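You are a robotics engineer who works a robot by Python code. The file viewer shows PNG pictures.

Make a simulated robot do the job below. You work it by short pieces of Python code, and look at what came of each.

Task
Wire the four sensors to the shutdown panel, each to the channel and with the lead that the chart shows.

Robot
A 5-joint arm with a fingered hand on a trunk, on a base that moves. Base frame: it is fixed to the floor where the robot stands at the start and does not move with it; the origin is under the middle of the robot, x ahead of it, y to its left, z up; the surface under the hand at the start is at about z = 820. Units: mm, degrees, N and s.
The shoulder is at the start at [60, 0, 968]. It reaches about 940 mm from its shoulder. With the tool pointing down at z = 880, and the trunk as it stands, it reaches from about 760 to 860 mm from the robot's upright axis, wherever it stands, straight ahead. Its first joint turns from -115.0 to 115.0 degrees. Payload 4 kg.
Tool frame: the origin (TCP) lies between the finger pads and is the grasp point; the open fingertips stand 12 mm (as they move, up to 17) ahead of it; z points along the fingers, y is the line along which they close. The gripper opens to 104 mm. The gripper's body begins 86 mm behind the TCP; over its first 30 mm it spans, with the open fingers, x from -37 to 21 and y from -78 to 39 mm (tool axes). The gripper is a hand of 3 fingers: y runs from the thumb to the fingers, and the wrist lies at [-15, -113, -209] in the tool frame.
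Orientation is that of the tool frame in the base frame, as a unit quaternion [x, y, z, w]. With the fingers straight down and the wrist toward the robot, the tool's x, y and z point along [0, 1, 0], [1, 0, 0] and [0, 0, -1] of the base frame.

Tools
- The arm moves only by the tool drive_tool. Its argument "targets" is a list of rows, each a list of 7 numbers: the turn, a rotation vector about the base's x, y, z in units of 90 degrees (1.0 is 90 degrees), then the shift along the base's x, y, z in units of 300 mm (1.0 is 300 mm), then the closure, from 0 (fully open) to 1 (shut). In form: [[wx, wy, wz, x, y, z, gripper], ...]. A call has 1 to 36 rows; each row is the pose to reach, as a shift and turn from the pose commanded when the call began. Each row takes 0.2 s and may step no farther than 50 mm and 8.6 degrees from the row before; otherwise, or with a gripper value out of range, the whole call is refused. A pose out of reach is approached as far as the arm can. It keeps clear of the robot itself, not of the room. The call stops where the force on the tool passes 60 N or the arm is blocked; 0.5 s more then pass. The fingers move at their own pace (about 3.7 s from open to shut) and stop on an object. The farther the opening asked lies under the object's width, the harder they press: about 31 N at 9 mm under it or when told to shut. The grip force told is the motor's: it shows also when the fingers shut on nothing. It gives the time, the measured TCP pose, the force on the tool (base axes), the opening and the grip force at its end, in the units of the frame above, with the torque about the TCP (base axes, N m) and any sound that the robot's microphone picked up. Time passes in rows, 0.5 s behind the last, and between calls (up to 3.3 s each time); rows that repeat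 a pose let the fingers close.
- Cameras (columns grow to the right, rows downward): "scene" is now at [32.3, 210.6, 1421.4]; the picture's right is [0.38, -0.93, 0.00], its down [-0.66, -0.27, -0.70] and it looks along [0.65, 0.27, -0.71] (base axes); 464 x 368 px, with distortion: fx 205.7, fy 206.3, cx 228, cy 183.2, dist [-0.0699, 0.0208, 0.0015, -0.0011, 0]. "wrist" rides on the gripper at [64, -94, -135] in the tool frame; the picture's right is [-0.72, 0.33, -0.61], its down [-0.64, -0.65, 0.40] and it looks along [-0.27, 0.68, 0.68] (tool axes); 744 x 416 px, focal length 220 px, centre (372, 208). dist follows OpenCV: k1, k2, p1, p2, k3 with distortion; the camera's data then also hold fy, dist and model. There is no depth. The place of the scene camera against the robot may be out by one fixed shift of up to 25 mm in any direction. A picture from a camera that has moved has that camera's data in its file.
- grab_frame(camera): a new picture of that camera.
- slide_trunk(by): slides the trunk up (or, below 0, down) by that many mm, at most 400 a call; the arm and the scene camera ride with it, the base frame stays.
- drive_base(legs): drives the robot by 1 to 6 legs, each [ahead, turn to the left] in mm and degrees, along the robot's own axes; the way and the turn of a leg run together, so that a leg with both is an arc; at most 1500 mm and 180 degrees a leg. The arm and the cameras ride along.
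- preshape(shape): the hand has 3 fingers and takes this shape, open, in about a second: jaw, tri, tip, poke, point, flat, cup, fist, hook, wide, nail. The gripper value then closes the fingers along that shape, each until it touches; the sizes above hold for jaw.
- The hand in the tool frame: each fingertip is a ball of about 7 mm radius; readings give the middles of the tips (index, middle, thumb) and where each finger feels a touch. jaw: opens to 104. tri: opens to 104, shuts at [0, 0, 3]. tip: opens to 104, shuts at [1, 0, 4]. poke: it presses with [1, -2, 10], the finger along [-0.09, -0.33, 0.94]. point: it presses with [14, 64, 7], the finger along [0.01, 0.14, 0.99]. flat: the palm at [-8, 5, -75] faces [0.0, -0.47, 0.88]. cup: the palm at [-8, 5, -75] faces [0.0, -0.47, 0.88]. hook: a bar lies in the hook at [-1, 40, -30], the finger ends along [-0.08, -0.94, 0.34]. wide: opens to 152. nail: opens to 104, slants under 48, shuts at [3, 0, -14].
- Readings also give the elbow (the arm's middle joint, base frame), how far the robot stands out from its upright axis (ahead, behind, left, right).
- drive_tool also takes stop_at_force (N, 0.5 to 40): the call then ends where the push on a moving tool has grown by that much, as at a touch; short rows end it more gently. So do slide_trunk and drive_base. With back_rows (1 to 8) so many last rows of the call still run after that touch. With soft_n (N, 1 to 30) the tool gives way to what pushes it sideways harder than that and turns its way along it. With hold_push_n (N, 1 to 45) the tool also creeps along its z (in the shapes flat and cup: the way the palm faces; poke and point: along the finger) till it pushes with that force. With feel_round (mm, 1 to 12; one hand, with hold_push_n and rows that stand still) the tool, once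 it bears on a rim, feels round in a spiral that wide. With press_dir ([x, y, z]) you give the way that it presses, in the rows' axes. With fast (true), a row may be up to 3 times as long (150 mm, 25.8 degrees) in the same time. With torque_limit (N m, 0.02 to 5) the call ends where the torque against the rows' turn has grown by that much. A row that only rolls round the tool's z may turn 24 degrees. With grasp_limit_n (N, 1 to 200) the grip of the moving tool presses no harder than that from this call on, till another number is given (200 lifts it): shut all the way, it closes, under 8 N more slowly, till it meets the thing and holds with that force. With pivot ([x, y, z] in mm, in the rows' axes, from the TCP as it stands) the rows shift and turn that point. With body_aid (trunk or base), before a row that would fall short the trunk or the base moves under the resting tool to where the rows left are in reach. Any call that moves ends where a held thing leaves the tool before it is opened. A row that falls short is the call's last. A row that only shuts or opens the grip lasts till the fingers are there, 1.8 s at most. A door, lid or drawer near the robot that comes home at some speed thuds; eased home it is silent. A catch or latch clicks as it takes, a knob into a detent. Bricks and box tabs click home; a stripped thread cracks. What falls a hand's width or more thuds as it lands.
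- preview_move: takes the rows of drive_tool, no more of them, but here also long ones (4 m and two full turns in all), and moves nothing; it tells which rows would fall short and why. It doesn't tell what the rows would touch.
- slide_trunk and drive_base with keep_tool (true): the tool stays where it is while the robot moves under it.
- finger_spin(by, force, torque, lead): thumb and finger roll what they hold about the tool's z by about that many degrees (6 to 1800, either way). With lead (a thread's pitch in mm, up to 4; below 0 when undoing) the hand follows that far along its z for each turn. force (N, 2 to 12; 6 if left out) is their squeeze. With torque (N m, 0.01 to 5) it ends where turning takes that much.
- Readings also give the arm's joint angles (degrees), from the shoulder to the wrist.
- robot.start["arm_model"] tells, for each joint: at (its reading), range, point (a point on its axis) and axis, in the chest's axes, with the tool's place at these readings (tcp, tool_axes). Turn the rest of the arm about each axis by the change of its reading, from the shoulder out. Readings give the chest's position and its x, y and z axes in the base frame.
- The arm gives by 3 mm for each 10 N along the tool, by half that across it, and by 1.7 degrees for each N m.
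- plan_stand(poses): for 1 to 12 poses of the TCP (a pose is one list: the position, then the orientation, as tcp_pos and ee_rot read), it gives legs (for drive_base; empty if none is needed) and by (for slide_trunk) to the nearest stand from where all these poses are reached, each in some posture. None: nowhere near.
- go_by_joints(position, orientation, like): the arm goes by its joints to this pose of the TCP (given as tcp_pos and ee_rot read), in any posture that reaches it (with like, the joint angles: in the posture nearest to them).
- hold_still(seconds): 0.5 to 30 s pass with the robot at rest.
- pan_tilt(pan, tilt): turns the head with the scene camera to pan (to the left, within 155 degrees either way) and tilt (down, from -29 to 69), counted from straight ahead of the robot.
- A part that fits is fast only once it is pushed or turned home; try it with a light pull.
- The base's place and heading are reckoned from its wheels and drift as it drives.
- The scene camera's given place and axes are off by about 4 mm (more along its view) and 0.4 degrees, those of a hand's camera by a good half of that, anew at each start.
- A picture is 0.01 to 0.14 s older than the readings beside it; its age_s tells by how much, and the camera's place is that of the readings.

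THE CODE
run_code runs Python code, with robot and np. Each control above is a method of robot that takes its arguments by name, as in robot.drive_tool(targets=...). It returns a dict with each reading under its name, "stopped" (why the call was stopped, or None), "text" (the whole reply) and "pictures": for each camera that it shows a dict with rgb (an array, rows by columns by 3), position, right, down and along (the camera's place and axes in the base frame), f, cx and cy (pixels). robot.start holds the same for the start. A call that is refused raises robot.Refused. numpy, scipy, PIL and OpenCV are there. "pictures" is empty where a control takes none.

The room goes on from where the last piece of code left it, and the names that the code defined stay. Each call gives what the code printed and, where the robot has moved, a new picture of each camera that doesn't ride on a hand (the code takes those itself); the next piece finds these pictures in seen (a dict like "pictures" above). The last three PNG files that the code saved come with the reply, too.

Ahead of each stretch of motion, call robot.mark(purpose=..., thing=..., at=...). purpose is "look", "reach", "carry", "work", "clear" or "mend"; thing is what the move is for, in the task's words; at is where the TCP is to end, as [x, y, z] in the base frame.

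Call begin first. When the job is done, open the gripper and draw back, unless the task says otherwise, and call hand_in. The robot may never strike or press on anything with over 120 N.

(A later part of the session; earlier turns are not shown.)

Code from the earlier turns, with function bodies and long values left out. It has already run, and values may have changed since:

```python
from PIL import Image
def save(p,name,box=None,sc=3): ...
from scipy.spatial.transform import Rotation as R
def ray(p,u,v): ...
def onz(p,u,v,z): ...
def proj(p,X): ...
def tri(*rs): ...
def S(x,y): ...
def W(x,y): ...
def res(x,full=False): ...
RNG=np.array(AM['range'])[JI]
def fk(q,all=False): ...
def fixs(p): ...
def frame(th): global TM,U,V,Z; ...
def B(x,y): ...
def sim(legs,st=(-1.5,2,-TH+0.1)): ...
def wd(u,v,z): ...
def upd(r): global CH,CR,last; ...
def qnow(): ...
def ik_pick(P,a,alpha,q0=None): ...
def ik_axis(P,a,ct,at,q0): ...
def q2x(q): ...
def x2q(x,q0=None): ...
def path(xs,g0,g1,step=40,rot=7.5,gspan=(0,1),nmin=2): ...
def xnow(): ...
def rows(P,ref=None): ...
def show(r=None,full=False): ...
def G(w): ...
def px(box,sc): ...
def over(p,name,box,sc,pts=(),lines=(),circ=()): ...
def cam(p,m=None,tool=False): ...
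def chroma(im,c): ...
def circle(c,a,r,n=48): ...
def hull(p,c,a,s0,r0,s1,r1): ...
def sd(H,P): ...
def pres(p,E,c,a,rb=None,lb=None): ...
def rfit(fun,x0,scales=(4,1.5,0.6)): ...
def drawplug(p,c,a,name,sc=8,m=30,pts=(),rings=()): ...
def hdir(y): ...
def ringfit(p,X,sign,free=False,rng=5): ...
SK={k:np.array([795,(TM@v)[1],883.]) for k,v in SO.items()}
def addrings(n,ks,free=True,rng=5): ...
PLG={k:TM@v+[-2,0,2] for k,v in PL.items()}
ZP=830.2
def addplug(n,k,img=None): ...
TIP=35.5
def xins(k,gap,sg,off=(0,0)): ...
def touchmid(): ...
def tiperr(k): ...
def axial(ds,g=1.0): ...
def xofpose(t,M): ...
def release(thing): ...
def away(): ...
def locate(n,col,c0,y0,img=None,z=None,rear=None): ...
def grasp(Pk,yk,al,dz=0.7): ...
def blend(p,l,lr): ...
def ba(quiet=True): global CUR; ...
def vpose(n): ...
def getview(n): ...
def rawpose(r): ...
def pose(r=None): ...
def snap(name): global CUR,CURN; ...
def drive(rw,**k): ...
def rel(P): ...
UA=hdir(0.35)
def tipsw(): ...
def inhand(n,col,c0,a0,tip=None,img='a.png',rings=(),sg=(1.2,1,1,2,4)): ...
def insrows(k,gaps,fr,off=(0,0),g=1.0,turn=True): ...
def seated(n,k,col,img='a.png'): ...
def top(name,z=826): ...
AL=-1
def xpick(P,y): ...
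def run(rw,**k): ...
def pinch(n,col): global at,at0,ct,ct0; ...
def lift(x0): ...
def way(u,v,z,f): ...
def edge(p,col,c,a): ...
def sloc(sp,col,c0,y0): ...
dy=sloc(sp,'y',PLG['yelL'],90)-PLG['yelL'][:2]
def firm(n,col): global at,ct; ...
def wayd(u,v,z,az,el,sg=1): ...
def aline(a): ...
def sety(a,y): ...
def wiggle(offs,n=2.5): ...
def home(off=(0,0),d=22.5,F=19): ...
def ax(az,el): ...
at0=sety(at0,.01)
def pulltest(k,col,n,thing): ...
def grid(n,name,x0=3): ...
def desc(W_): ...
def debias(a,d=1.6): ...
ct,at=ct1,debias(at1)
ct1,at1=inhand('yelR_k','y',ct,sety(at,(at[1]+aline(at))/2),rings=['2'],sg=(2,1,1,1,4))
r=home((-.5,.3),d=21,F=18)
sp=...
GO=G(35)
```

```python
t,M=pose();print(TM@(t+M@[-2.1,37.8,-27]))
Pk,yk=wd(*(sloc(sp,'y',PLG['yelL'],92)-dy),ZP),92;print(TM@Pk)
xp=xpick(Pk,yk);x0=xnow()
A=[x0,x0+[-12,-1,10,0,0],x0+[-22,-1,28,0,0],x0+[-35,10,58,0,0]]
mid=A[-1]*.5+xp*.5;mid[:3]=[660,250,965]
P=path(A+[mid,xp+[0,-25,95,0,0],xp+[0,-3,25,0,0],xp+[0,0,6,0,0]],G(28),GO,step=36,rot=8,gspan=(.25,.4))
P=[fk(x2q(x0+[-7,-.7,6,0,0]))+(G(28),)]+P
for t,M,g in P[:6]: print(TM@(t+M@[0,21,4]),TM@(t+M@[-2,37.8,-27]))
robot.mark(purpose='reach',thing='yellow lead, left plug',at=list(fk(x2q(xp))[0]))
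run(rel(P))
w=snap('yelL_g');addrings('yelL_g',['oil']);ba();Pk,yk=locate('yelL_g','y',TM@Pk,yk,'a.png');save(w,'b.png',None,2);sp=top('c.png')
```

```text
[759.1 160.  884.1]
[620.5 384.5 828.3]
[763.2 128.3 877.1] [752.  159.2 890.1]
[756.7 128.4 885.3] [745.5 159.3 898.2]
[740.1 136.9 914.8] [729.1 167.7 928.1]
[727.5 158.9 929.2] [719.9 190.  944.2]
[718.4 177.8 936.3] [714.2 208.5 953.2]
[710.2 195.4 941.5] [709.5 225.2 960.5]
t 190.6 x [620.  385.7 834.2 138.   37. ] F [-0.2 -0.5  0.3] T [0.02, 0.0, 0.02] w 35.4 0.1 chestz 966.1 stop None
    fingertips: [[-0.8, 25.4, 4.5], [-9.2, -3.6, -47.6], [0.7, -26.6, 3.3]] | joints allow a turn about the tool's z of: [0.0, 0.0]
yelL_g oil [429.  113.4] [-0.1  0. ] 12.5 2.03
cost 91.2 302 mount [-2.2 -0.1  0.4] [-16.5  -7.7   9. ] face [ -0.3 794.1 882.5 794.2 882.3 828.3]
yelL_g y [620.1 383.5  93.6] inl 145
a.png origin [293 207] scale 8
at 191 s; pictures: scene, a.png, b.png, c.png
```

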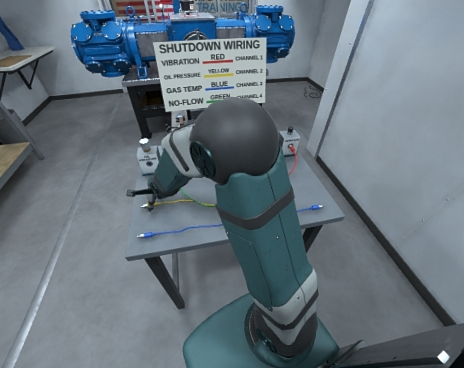

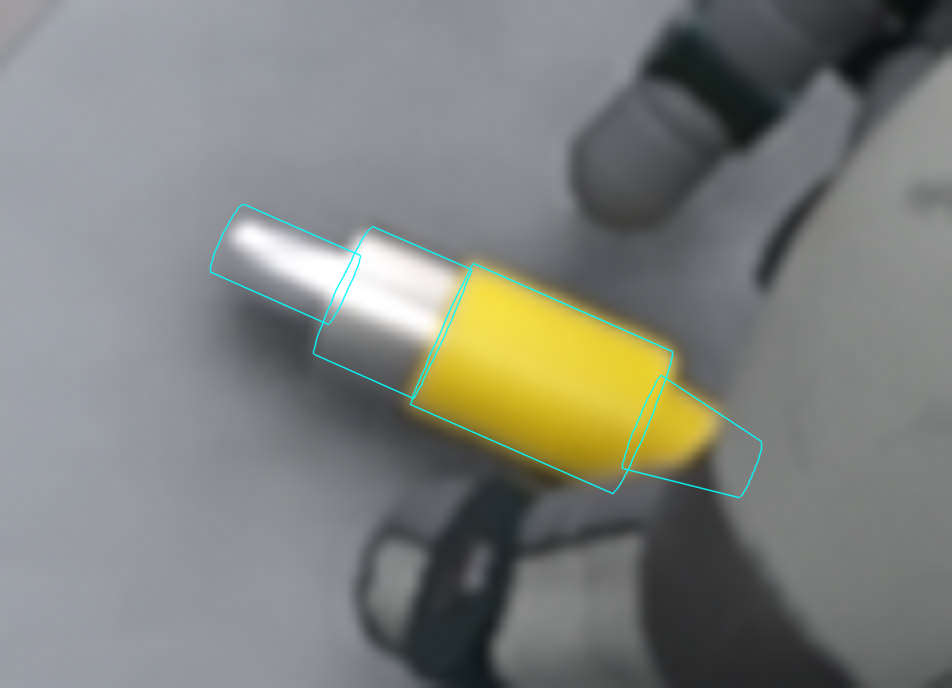

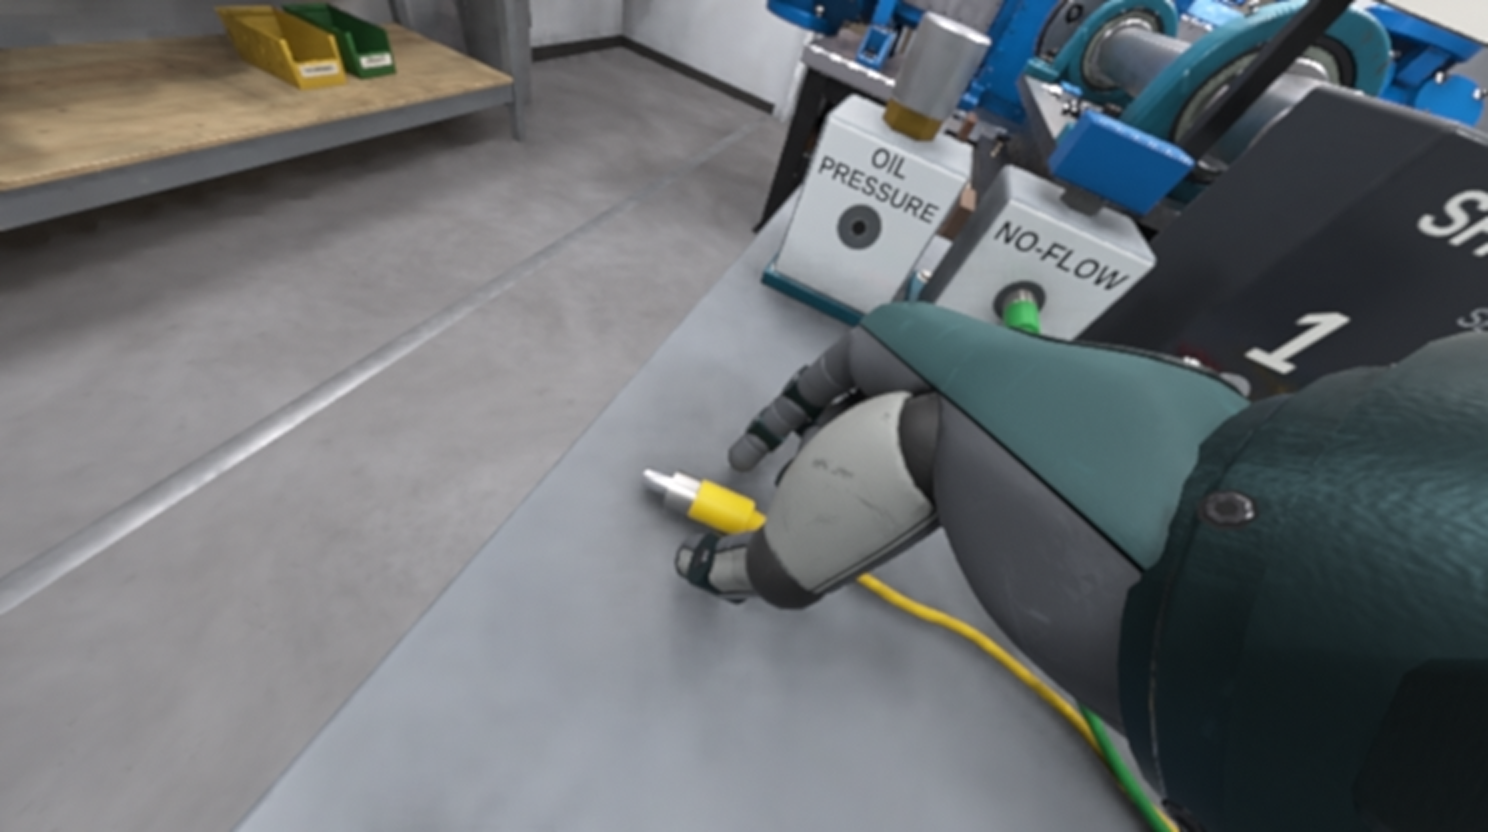

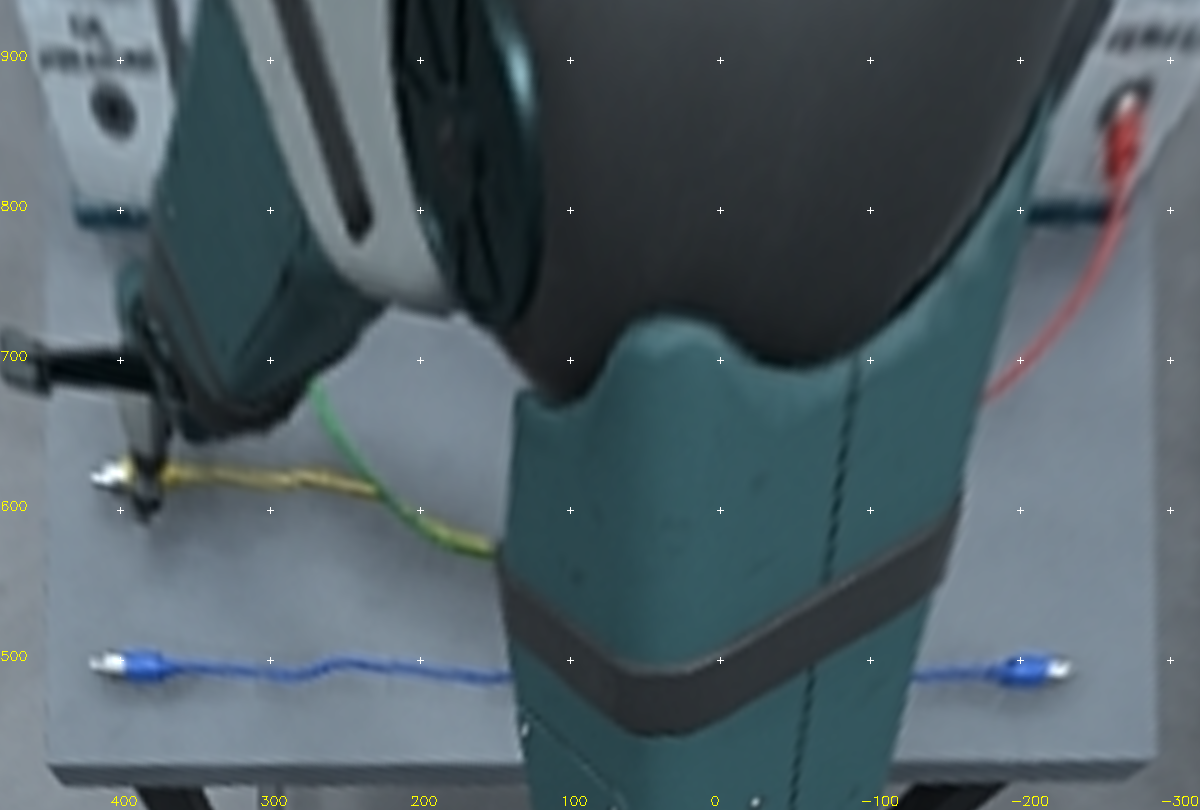

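```python
yk=93
pinch('yelL_c','y');firm('yelL_f','y');print(aline(at0))
ct,at=inhand('yelL_f','y',ct,sety(at0,aline(at0)*.8),sg=(1.5,1,1,3,.4),img='c.png')
robot.mark(purpose='carry',thing='yellow lead, plug for the oil pressure sensor',at=list(fk(x2q(xins('oil',-13,1)))[0]))
x0=xnow();xi=xins('oil',15,1,(-1,1.5))
W_=[x0+[0,0,13,0,0],x0+[3,0,40,0,0],way(665,395,888,.55),xi+[-25,2,0,0,0],xi];desc(W_)
run(rel(lift(x0)+path(W_,1,1,step=25)))
w=snap('yelL_i');addrings('yelL_i',['oil'],free=False,rng=3);ba();print(aline(at));ct1,at1=inhand('yelL_i','y',ct,at,rings=['oil'],sg=(1,1,1,1,8));save(w,'b.png',None,2);sp=top('c.png')
```

```text
[620.  385.7 834.3 138.   37. ] [621.  382.5 828.5 138.5  35.1]
t 193.7 x [620.4 382.4 829.8 138.3  35.3] F [ 0.6 -0.4  2.1] T [0.04, -0.03, 0.0] w 12.1 13.8 chestz 966.1 stop None
    mean force: [0.37, 0.46, 3.33] | fingertips: [[0.5, 12.6, 4.4], [-8.6, -4.5, -54.6], [0.3, -12.9, 3.0]] | touch: [[-0.7, 9.5, 4.6], -, [0.0, -7.6, 3.2]] | joints allow a turn about the tool's z of: [0.0, 0.0]
[array([633. , 382.7, 829. ]), array([607.6, 380.7, 830.6])]
[ 1.5 -0.2  5.8] [92.3 -0.2 38.4]
c.png origin [285 196] scale 6
t 194.6 x [620.5 382.1 829.6 138.2  35.2] F [ 0.5 -0.6  2.6] T [0.04, -0.05, -0.02] w 9.6 30.6 chestz 966.1 stop None
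    mean force: [-0.1, 0.4, 2.41] | fingertips: [[0.5, 12.6, 4.4], [-9.2, -2.6, -58.8], [0.9, -11.0, 1.5]] | touch: [[-0.1, 9.1, 4.0], -, [0.6, -6.1, 2.0]] | joints allow a turn about the tool's z of: [0.0, 0.0]
[array([633. , 382.4, 828.9]), array([609.6, 380.5, 832. ])]
inhand [ 0.5  1.  -1.3 -0.3  1.8 -0.2] c [2.  0.9 4.5] a [91.1 -0.8 41.2] 107
a.png origin [286 195] scale 8
-0.031562516374976465
inhand [ 0.3 -0.1 -0.1 -0.4  0.  -0.2] c [2.3 0.8 4.4] a [92.2 -3.2 38.5] 107
c.png origin [285 195] scale 8
[620.5 382.1 842.6 138.2  35.2] [-14.7  18.  120.9  -0.7  35.2] az 95.0 el -0.0
[623.5 382.1 869.6 138.2  35.2] [-14.6  15.2 119.3   3.7  35.2] az 95.0 el -0.0
[665.  395.  888.  150.9  89.2] [-13.3  20.3 106.5  24.1  89.2] az 45.0 el 11.0
[715.7 386.1 884.3 161.2 133.3] [-12.4  28.1  92.7  40.4 133.3] az 2.0 el 0.0
[740.7 384.1 884.3 161.2 133.3] [-11.2  31.4  87.4  42.4 133.3] az 0.0 el -0.0
t 198.8 x [739.4 383.4 882.6 160.9 132.9] F [-0.3  0.1 -0.1] T [0.02, -0.01, 0.03] w 10.6 13.8 chestz 966.1 stop None
    fingertips: [[0.0, 12.0, 4.1], [-9.2, -2.6, -58.8], [-0.1, -12.3, 1.9]] | touch: [[0.3, 7.3, 4.7], -, [0.1, -6.4, 2.7]] | joints allow a turn about the tool's z of: [0.0, 0.0]
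yelL_i oil [298.9 222.1] [ 0.5 -0.2] 12.8 1.82
cost 91.6 304 mount [-2.2 -0.1  0.4] [-16.1  -7.7   8.7] face [ -0.3 794.1 882.5 794.1 882.3 828.3]
-0.03863337688140235
inhand [-0.3 -0.7  0.5 -0.1  5.1 -0.7] c [2.  0.1 4.8] a [88.4 -3.3 46.6] 83
a.png origin [259 177] scale 8
tip-socket [-16.3   1.9  -1.8] axis [57.   4.5 -3. ]
at 199 s; pictures: scene, a.png, b.png, c.png
```

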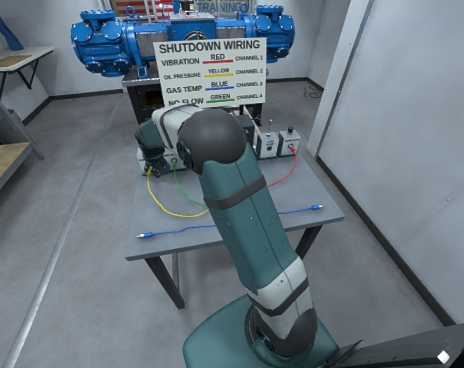

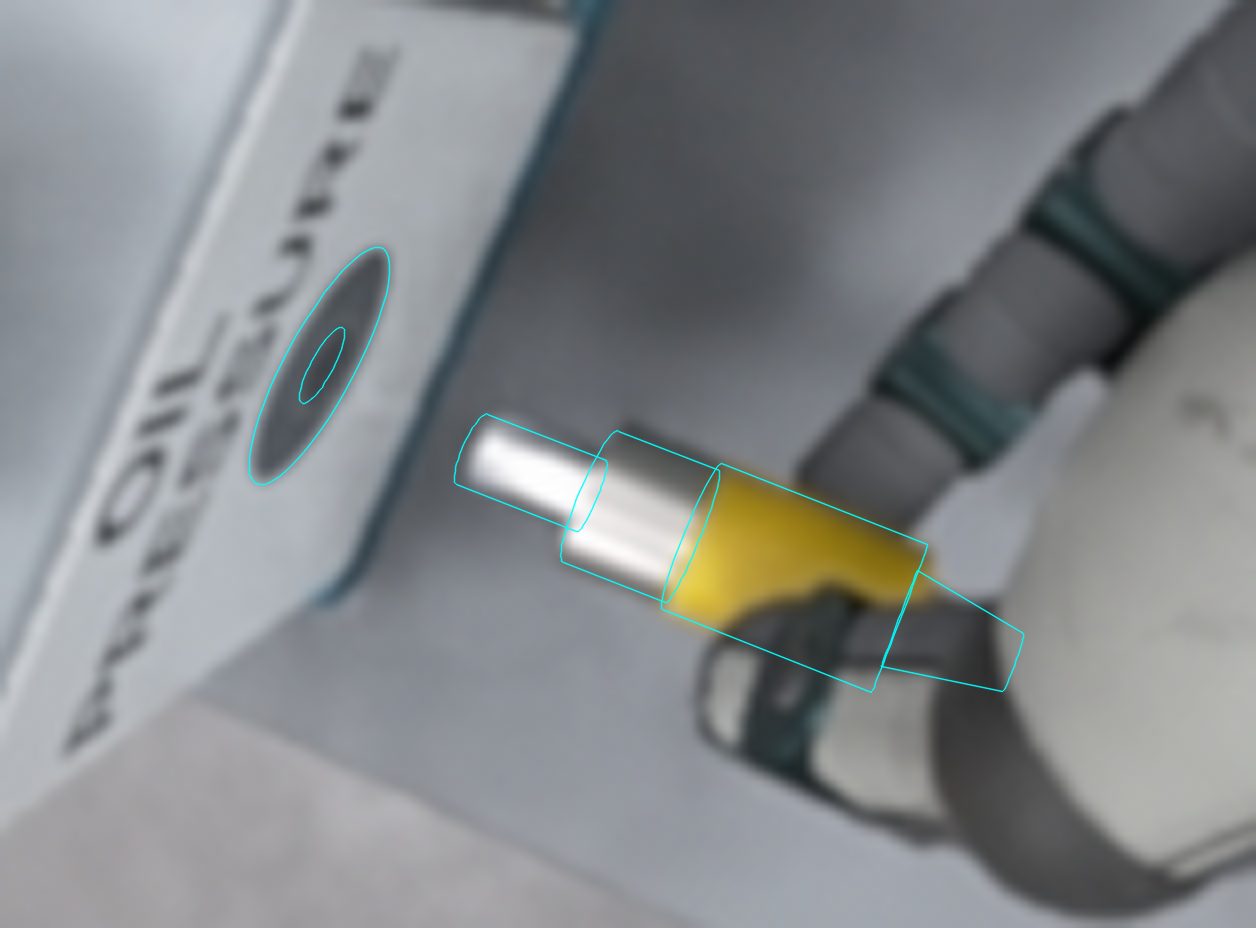

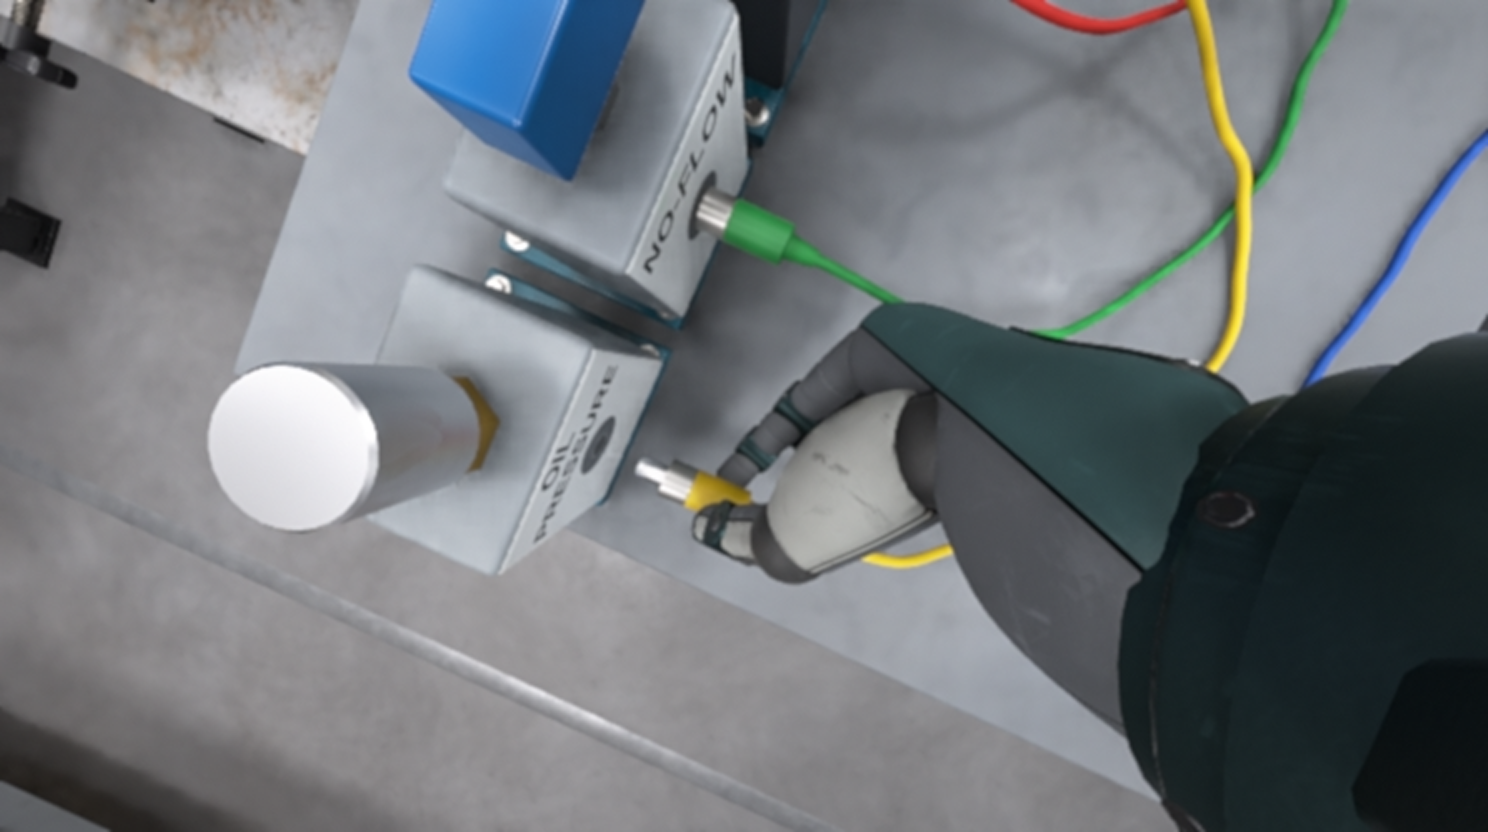

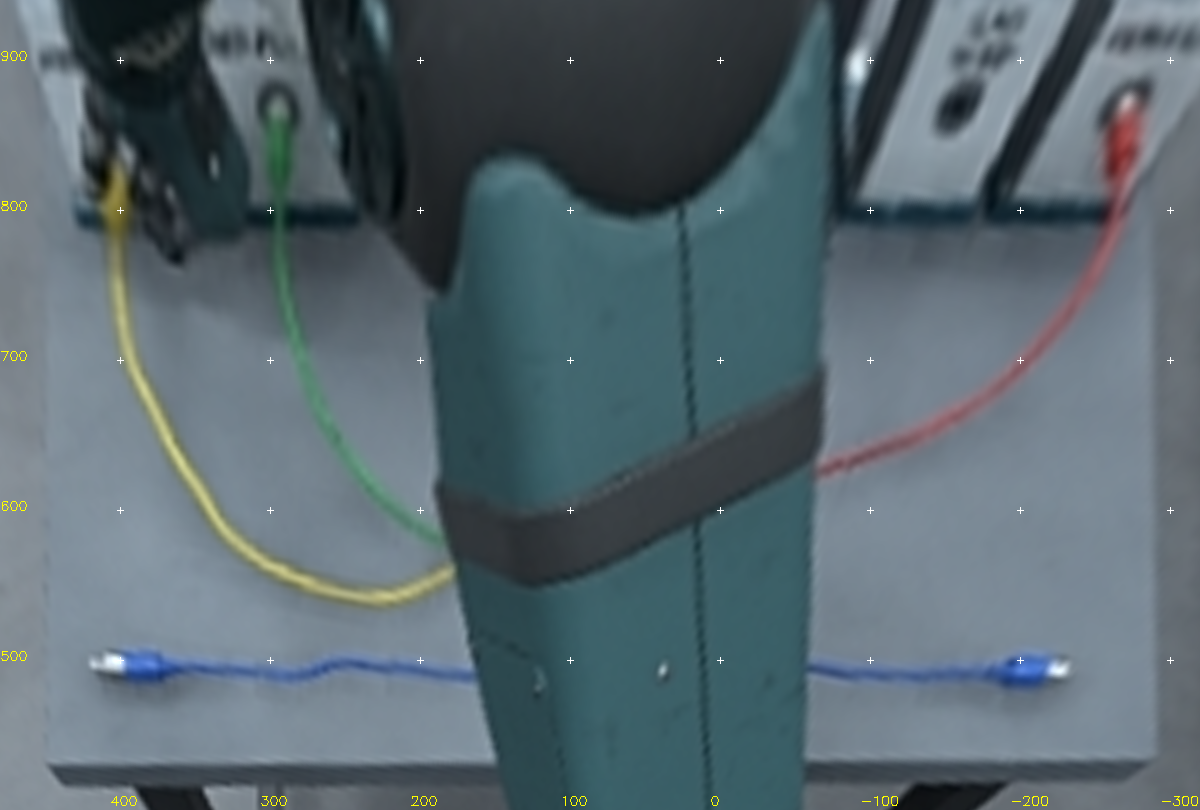

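```python
ct,at=inhand('yelL_i','y',ct,at,tip=px((259,177),8)(500,455),rings=['oil'],sg=(1,1,1,.7,8))
robot.mark(purpose='work',thing='yellow lead, plug into the oil pressure sensor',at=list(pose()[0]+29*UA))
drive(insrows('oil',[12,7.5,4],[.45,.8,.9],off=(-.5,1.2)))
w=snap('yelL_j');addrings('yelL_j',['oil'],free=False,rng=3);ba();print(tiperr('oil'),aline(at));ct1,at1=inhand('yelL_j','y',ct,at,rings=['oil'],sg=(1,1,1,.7,5))
```

```text
inhand [-0.5 -0.8  0.3 -0.2  3.1 -0.6] c [ 1.8 -0.   4.7] a [90.  -3.5 43.5] 110
a.png origin [259 177] scale 8
tip-socket [-16.4   1.   -0.8] axis [57.2  3.1 -1.6]
t 199.8 x [752.7 383.4 882.5 159.2 135.2] F [ 1.1 -0.5 -0.8] T [-0.01, 0.01, -0.02] w 10.7 13.9 chestz 966.1 stop None
    fingertips: [[0.0, 12.0, 4.1], [-9.2, -2.6, -58.8], [-0.1, -12.3, 1.9]] | touch: [[-0.4, 8.2, 4.1], -, [0.1, -6.7, 3.0]] | joints allow a turn about the tool's z of: [0.0, 0.0]
yelL_j oil [313.2 230.8] [ 0.  -0.5] 12.4 1.59
cost 91.8 306 mount [-2.2 -0.1  0.4] [-16.1  -7.9   8.8] face [ -0.3 794.1 882.4 794.2 882.3 828.3]
[-3.3 -0.5 -0.2] -0.043043035393515255
inhand [-0.3  0.1  0.1 -0.   1.  -0.6] c [1.5 0.1 4.7] a [89.2 -3.5 45. ] 111
a.png origin [275 185] scale 8
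tip-socket [-3.5  0.  -0.8] axis [57.3  1.3 -1. ]
at 200 s; pictures: scene, a.png
```

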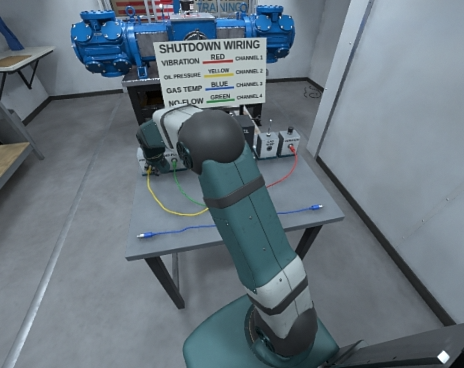

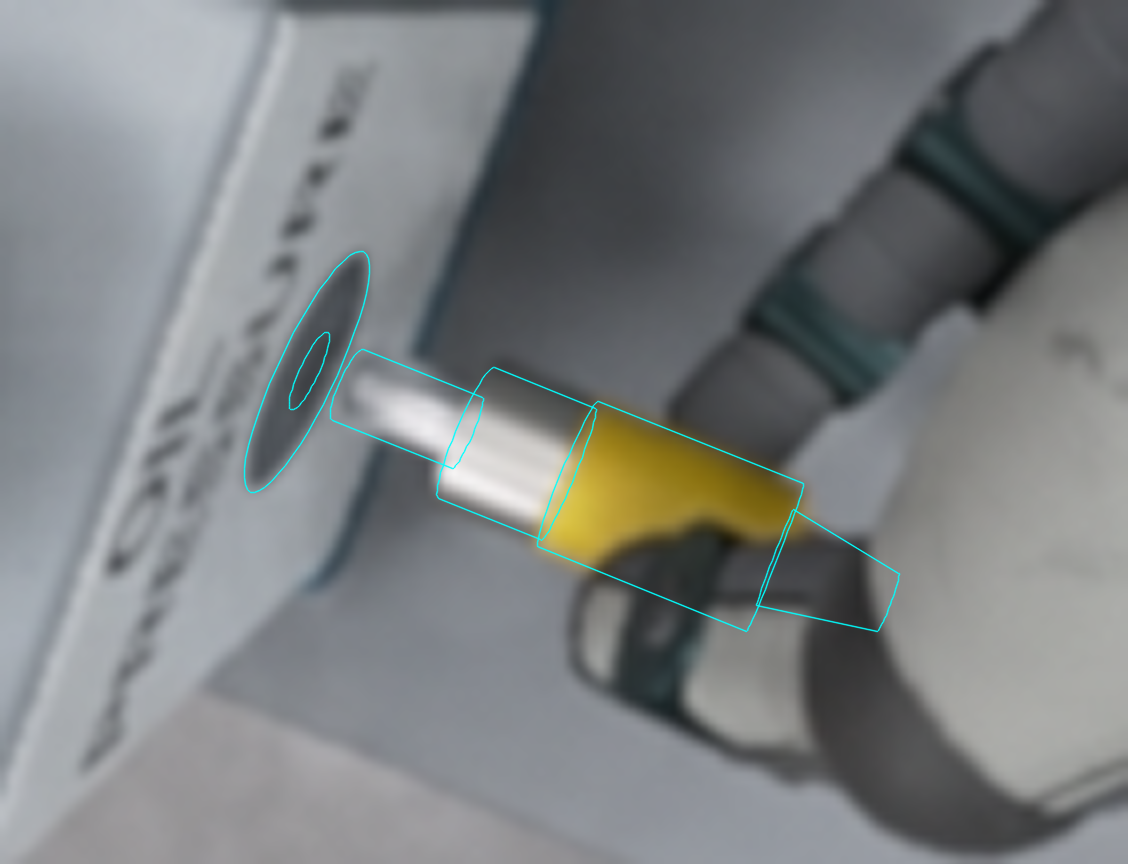

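```python
home((0,1.1),d=10.5,F=3.5)
w=snap('yelL_k');print(tiperr('oil'),aline(at));ct1,at1=inhand('yelL_k','y',ct,at,rings=['oil'],sg=(2,1,1,1,4),img='c.png')
t,M=pose();dp=(TM@(t+M@(ct1+TIP*at1))-SK['oil'])[0]
if dp>4:
    r=home((0,0),d=21,F=18);print(tiperr('oil'))
    if 'snap' in r['text']: pulltest('oil','y','yelL_o','yellow lead, plug in the oil pressure sensor');sp=top('c.png')
```

```text
t 202.0 x [761.  385.9 883.9 159.3 135.1] F [-2.3 -0.1 -0.9] T [-0.03, 0.0, 0.05] w 8.8 26.6 chestz 966.1 stop stopped in row 7: the force on the tool changed by as much as was asked; the commanded pose now lies on the row's line, as far along as the tool got
    fingertips: [[0.6, 11.8, 3.9], [-9.2, -2.6, -58.8], [-0.2, -11.3, 1.2]] | touch: [[1.3, 8.3, 3.9], -, [-0.4, -5.6, 2.9]] | joints allow a turn about the tool's z of: [0.0, 0.0] | stopped in row 7: the force on the tool changed by as much as was asked; the commanded pose now lies on the row's line, as far along as the tool got
[5.1 1.8 1.2] -0.08195641078383938
inhand [ 0.1  0.3  0.   0.2 -0.1 -0.6] c [1.9 0.3 4.7] a [90.1 -3.2 43.2] 106
c.png origin [285 187] scale 8
tip-socket [5.2 1.4 0.9] axis [57.3  0.3 -0.5]
t 205.1 x [774.3 385.1 884.8 160.1 134.4] F [-19.9  -2.9   1.4] T [-0.08, 0.21, -0.09] w 8.7 30.5 chestz 969.4 stop None
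    fingertips: [[0.3, 13.4, 3.9], [-8.7, -1.8, -59.0], [-4.1, -11.2, 1.8]] | touch: [[-0.4, 9.9, 4.1], -, [-3.9, -4.9, 2.8]] | joints allow a turn about the tool's z of: [0.0, 0.0] | heard: snap
[18.4  1.   1.7]
t 206.1 x [772.  384.5 884.9 159.2 134.7] F [3.9 1.  0. ] T [-0.02, 0.0, -0.01] w 8.7 31.9 chestz 967.1 stop None
    fingertips: [[1.3, 12.4, 4.4], [-8.7, -1.8, -59.0], [-2.2, -10.5, 2.2]] | touch: [[1.0, 9.5, 3.8], -, [-1.4, -5.3, 2.0]] | joints allow a turn about the tool's z of: [0.0, 0.0]
seated oil depth,side [13.8  0.6] 100
a.png origin [290 193] scale 6
pull 3.8562333511227
t 207.5 x [770.3 384.3 884.7 159.3 134.6] F [-0.8 -0.2 -0.3] T [-0.01, -0.02, 0.03] w 35.9 0.1 chestz 967.1 stop None
    mean force: [1.13, 0.49, -0.28] | fingertips: [[-0.9, 25.0, 3.7], [-8.8, -3.9, -48.6], [-0.3, -25.3, 3.0]] | joints allow a turn about the tool's z of: [0.0, 0.0]
seated oil depth,side [14.   0.4] 172
a.png origin [288 193] scale 6
at 208 s; pictures: scene, a.png, b.png, c.png
```

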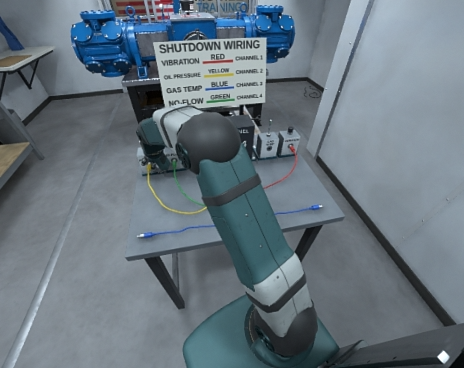

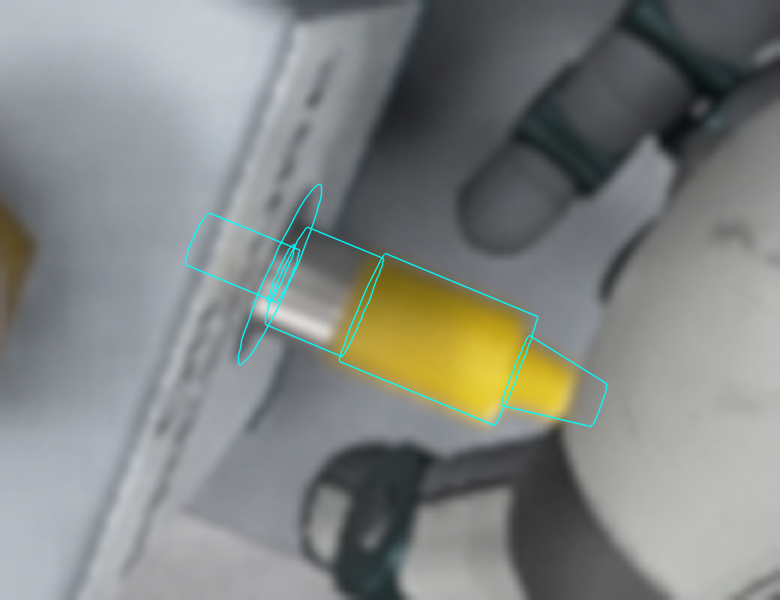

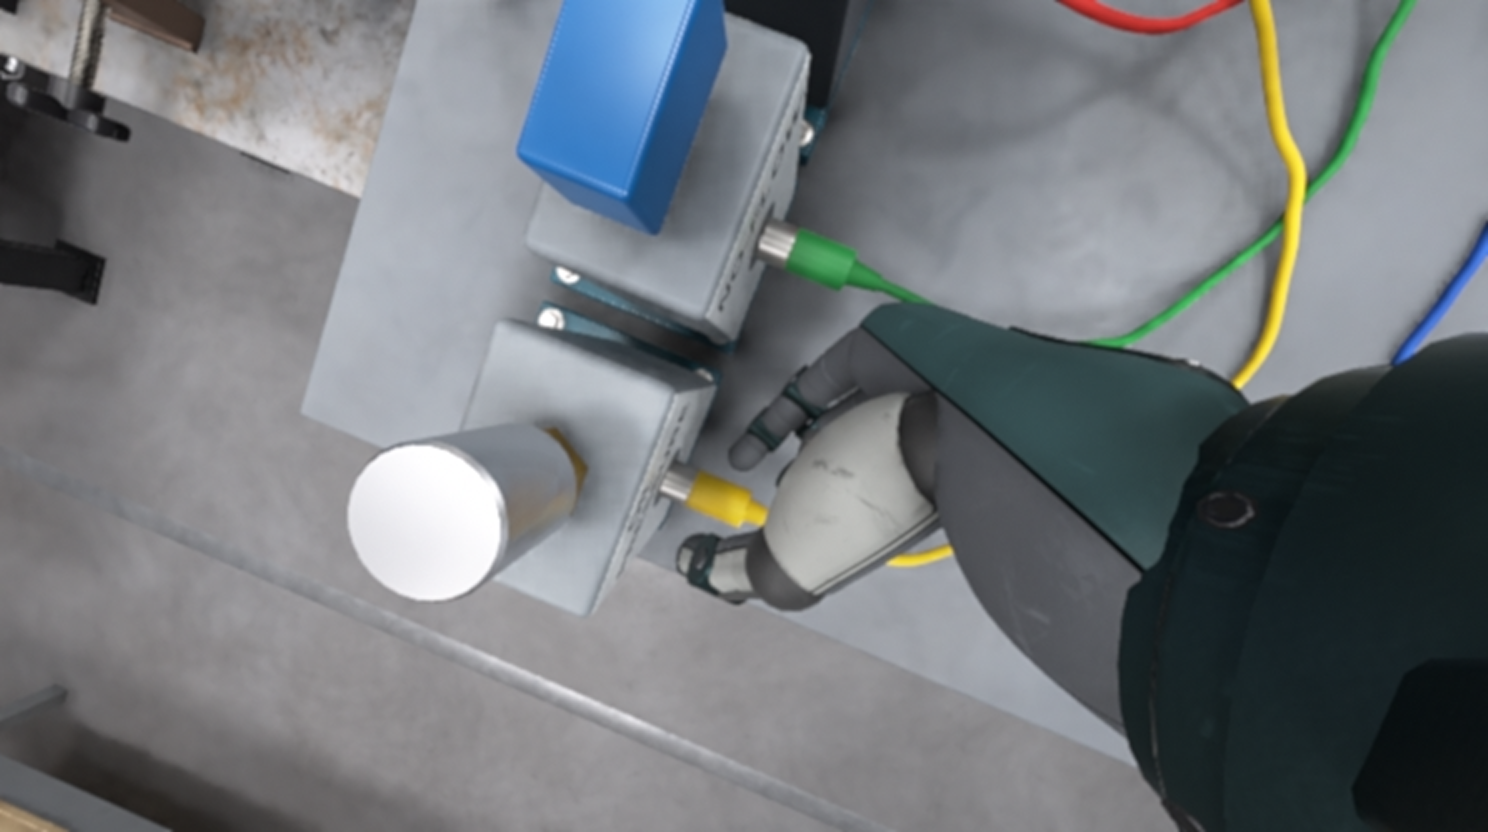

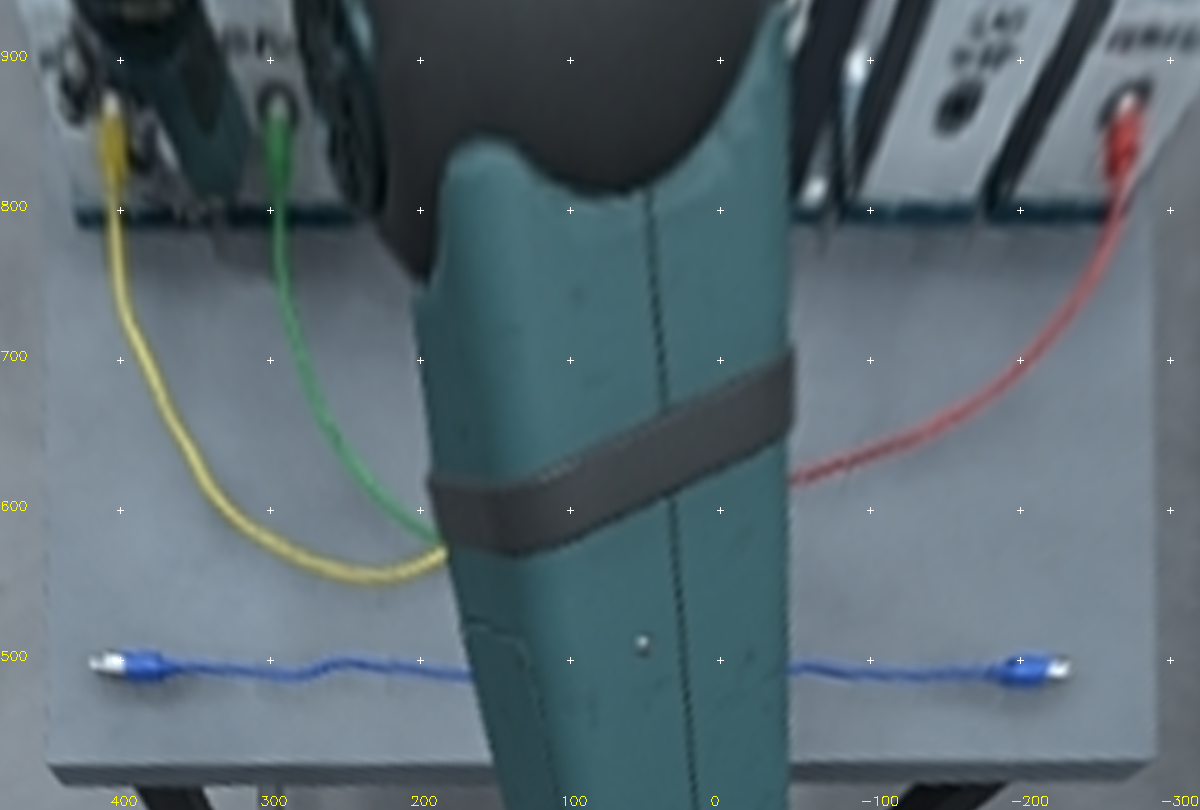

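```python
import inspect
print(xnow(), PLG, SK, AL, GO)
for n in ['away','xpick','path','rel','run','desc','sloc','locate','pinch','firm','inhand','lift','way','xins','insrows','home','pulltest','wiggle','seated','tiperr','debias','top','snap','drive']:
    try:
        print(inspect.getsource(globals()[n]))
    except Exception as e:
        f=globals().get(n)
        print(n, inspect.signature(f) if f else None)
```

```text
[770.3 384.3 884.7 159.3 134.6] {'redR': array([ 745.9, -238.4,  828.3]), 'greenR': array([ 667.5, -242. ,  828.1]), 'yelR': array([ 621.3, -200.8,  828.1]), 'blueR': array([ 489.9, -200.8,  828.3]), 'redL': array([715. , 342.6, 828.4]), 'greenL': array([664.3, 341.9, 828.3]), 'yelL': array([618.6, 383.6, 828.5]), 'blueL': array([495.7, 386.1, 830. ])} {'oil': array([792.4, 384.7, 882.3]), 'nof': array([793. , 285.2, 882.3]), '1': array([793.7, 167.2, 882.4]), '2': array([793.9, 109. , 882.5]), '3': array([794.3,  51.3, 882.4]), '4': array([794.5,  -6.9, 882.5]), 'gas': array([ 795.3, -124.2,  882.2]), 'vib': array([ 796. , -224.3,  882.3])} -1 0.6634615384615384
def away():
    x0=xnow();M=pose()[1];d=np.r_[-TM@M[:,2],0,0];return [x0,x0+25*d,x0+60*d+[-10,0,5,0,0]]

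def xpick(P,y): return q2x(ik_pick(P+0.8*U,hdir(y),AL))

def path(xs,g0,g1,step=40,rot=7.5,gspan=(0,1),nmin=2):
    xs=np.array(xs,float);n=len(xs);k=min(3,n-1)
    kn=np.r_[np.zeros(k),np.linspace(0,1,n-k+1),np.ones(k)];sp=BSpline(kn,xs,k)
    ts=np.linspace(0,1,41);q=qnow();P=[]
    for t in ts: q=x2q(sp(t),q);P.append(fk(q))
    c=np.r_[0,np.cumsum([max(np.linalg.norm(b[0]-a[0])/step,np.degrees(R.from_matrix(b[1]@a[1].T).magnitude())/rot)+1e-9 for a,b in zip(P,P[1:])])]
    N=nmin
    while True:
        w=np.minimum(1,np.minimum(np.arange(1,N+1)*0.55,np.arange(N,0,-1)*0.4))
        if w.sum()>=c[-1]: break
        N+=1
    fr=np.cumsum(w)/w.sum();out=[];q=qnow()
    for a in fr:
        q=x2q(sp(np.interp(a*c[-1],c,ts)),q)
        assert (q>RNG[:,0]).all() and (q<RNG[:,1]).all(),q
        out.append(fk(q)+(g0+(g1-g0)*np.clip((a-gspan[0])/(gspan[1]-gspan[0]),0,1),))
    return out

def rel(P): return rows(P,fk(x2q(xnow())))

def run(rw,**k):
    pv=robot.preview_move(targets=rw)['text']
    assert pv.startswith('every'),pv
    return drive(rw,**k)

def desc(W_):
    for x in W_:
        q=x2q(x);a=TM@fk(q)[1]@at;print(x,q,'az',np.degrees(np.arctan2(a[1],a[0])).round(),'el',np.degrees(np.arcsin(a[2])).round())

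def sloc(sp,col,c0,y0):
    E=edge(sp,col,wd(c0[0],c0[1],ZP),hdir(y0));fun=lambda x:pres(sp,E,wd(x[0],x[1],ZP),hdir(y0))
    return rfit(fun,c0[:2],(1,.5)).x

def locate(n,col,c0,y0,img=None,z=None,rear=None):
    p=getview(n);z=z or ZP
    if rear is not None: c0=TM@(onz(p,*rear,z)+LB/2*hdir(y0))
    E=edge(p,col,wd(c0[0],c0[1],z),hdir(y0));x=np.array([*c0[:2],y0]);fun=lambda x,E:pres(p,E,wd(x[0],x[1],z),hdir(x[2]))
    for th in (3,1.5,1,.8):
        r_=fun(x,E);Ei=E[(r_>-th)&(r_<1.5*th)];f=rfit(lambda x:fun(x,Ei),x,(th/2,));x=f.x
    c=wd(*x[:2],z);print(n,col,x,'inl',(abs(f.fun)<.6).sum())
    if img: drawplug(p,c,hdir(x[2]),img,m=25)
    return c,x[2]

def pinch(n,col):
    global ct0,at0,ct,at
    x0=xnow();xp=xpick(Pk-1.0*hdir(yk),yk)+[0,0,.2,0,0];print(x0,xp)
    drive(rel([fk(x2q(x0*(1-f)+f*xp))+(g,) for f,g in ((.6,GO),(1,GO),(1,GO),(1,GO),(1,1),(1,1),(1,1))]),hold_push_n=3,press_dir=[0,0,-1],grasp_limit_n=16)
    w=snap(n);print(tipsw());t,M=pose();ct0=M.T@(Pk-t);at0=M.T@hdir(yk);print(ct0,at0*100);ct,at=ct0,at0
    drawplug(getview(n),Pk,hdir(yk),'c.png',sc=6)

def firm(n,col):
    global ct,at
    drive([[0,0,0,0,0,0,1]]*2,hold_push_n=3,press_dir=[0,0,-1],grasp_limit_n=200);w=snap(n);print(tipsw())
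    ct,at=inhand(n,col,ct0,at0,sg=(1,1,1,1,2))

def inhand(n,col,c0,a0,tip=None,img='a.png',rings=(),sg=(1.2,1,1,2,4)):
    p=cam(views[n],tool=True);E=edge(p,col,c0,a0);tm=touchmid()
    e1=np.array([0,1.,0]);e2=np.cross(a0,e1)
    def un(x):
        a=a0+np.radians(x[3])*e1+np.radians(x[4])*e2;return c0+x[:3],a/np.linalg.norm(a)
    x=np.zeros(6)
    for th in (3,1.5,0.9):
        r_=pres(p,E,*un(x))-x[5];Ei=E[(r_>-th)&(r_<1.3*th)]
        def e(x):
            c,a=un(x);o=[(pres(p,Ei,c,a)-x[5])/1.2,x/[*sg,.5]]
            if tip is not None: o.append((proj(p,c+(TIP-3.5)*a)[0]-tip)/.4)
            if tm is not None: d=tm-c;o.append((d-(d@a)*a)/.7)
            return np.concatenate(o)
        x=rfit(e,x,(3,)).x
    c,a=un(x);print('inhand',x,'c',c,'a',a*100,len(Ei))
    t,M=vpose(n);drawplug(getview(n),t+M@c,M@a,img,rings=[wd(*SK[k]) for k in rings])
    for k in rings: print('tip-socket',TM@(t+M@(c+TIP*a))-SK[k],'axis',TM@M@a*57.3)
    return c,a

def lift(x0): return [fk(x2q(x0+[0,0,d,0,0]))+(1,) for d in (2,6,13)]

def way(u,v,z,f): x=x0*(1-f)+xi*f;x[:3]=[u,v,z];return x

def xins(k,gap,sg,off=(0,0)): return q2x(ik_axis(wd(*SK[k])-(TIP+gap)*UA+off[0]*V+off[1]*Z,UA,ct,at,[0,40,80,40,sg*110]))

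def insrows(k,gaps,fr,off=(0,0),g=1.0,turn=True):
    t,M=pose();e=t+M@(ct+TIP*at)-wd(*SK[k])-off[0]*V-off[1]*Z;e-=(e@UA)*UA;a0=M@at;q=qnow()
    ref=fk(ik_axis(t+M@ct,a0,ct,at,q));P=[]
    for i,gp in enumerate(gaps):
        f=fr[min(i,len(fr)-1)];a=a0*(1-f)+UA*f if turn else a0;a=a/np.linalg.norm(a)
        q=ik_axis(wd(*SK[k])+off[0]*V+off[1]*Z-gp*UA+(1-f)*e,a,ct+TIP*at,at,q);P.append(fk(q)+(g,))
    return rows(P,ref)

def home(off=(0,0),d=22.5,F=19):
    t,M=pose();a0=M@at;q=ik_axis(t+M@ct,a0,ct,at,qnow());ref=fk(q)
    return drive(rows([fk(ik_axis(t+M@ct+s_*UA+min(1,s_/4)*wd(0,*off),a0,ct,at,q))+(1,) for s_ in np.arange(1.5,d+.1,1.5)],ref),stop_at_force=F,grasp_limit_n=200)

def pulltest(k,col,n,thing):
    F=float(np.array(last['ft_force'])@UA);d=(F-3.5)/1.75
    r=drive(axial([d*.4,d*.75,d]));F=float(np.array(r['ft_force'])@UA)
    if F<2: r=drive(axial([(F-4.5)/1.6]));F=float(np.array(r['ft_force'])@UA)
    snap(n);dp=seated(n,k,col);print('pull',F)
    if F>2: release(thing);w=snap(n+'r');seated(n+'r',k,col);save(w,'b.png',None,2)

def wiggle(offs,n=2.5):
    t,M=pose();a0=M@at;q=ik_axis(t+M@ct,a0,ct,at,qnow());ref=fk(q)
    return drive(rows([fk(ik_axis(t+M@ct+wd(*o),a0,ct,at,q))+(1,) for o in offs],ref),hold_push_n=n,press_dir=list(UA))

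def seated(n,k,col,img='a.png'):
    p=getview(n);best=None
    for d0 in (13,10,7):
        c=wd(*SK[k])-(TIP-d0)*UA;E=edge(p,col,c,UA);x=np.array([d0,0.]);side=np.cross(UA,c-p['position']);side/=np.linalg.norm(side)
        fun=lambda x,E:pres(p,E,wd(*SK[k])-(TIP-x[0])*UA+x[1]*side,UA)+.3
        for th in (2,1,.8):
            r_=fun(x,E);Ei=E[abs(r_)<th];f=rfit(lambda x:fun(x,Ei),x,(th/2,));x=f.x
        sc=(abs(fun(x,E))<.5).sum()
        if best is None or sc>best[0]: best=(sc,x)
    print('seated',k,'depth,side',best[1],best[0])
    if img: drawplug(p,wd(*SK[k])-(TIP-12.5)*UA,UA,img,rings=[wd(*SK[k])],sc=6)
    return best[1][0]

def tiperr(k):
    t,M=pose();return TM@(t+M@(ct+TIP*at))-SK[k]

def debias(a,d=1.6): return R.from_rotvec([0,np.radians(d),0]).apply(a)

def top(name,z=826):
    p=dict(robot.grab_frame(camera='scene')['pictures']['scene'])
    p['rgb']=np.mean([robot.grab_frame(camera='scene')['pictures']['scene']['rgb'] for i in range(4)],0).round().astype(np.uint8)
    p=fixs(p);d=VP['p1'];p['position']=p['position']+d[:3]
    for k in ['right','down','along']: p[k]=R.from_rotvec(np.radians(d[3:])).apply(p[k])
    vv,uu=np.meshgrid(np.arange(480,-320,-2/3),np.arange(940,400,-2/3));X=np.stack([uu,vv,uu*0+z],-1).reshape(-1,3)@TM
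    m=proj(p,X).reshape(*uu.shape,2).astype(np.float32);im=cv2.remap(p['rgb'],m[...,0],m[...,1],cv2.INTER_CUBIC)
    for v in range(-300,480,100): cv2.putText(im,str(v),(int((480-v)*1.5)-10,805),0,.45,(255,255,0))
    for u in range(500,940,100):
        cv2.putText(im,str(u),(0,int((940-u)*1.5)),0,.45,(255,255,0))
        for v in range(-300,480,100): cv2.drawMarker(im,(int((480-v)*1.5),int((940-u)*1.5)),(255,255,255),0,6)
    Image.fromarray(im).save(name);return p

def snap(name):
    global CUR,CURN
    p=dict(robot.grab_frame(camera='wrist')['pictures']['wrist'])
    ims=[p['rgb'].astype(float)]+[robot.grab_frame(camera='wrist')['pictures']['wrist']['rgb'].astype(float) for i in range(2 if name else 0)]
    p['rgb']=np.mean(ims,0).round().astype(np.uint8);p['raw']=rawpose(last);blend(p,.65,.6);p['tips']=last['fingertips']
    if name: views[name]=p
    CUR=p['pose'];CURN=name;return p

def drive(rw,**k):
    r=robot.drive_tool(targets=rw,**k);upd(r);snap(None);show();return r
at 208 s; pictures: none, as the robot has not moved
```

```python
sp=top('c.png')
print(dy, sloc(sp,'b',PLG['blueL'],90)-dy, sloc(sp,'b',PLG['blueR'],-90.6)-dy)
Image.fromarray(sp['rgb']).resize((1392,1104),Image.LANCZOS).save('b.png')
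w=snap(None);save(w,'a.png',None,2)
for a_ in (0,-1,-3,-5):
    AL=a_
    for k,y in (('blueL',90),('blueR',-90.6)):
        xp=xpick(wd(*PLG[k][:2],ZP),y);print(AL,k,xp,x2q(xp))
print(RNG)
```

```text
[ 1.5 -4.9] [493.1 386. ] [ 489.8 -191.4]
0 blueL [496.5 386.1 828.3 129.9  50.9] [-22.6   9.  146.2 -25.3  50.9]
0 blueR [ 490.7 -200.8  828.3  130.4  -50.1] [ 54.    4.3 146.8 -20.7 -50.1]
-1 blueL [496.5 386.1 828.3 131.2  50.9] [-22.6   8.7 145.5 -23.   50.9]
-1 blueR [ 490.7 -200.8  828.3  131.6  -50.1] [ 54.    4.1 145.9 -18.5 -50.1]
-3 blueL [496.5 386.1 828.3 133.8  50.8] [-22.7   8.2 144.  -18.4  50.8]
-3 blueR [ 490.7 -200.8  828.3  134.2  -50.1] [ 54.1   4.1 144.2 -14.1 -50.1]
-5 blueL [496.5 386.1 828.3 136.4  50.6] [-22.7   7.8 142.3 -13.7  50.6]
-5 blueR [ 490.7 -200.8  828.3  136.8  -49.9] [ 54.1   4.2 142.4  -9.8 -49.9]
[[-112.  112.]
 [ -18.  155.]
 [   2.  147.]
 [-115.  115.]
 [-172.  172.]]
at 208 s; pictures: c.png, b.png, a.png
```

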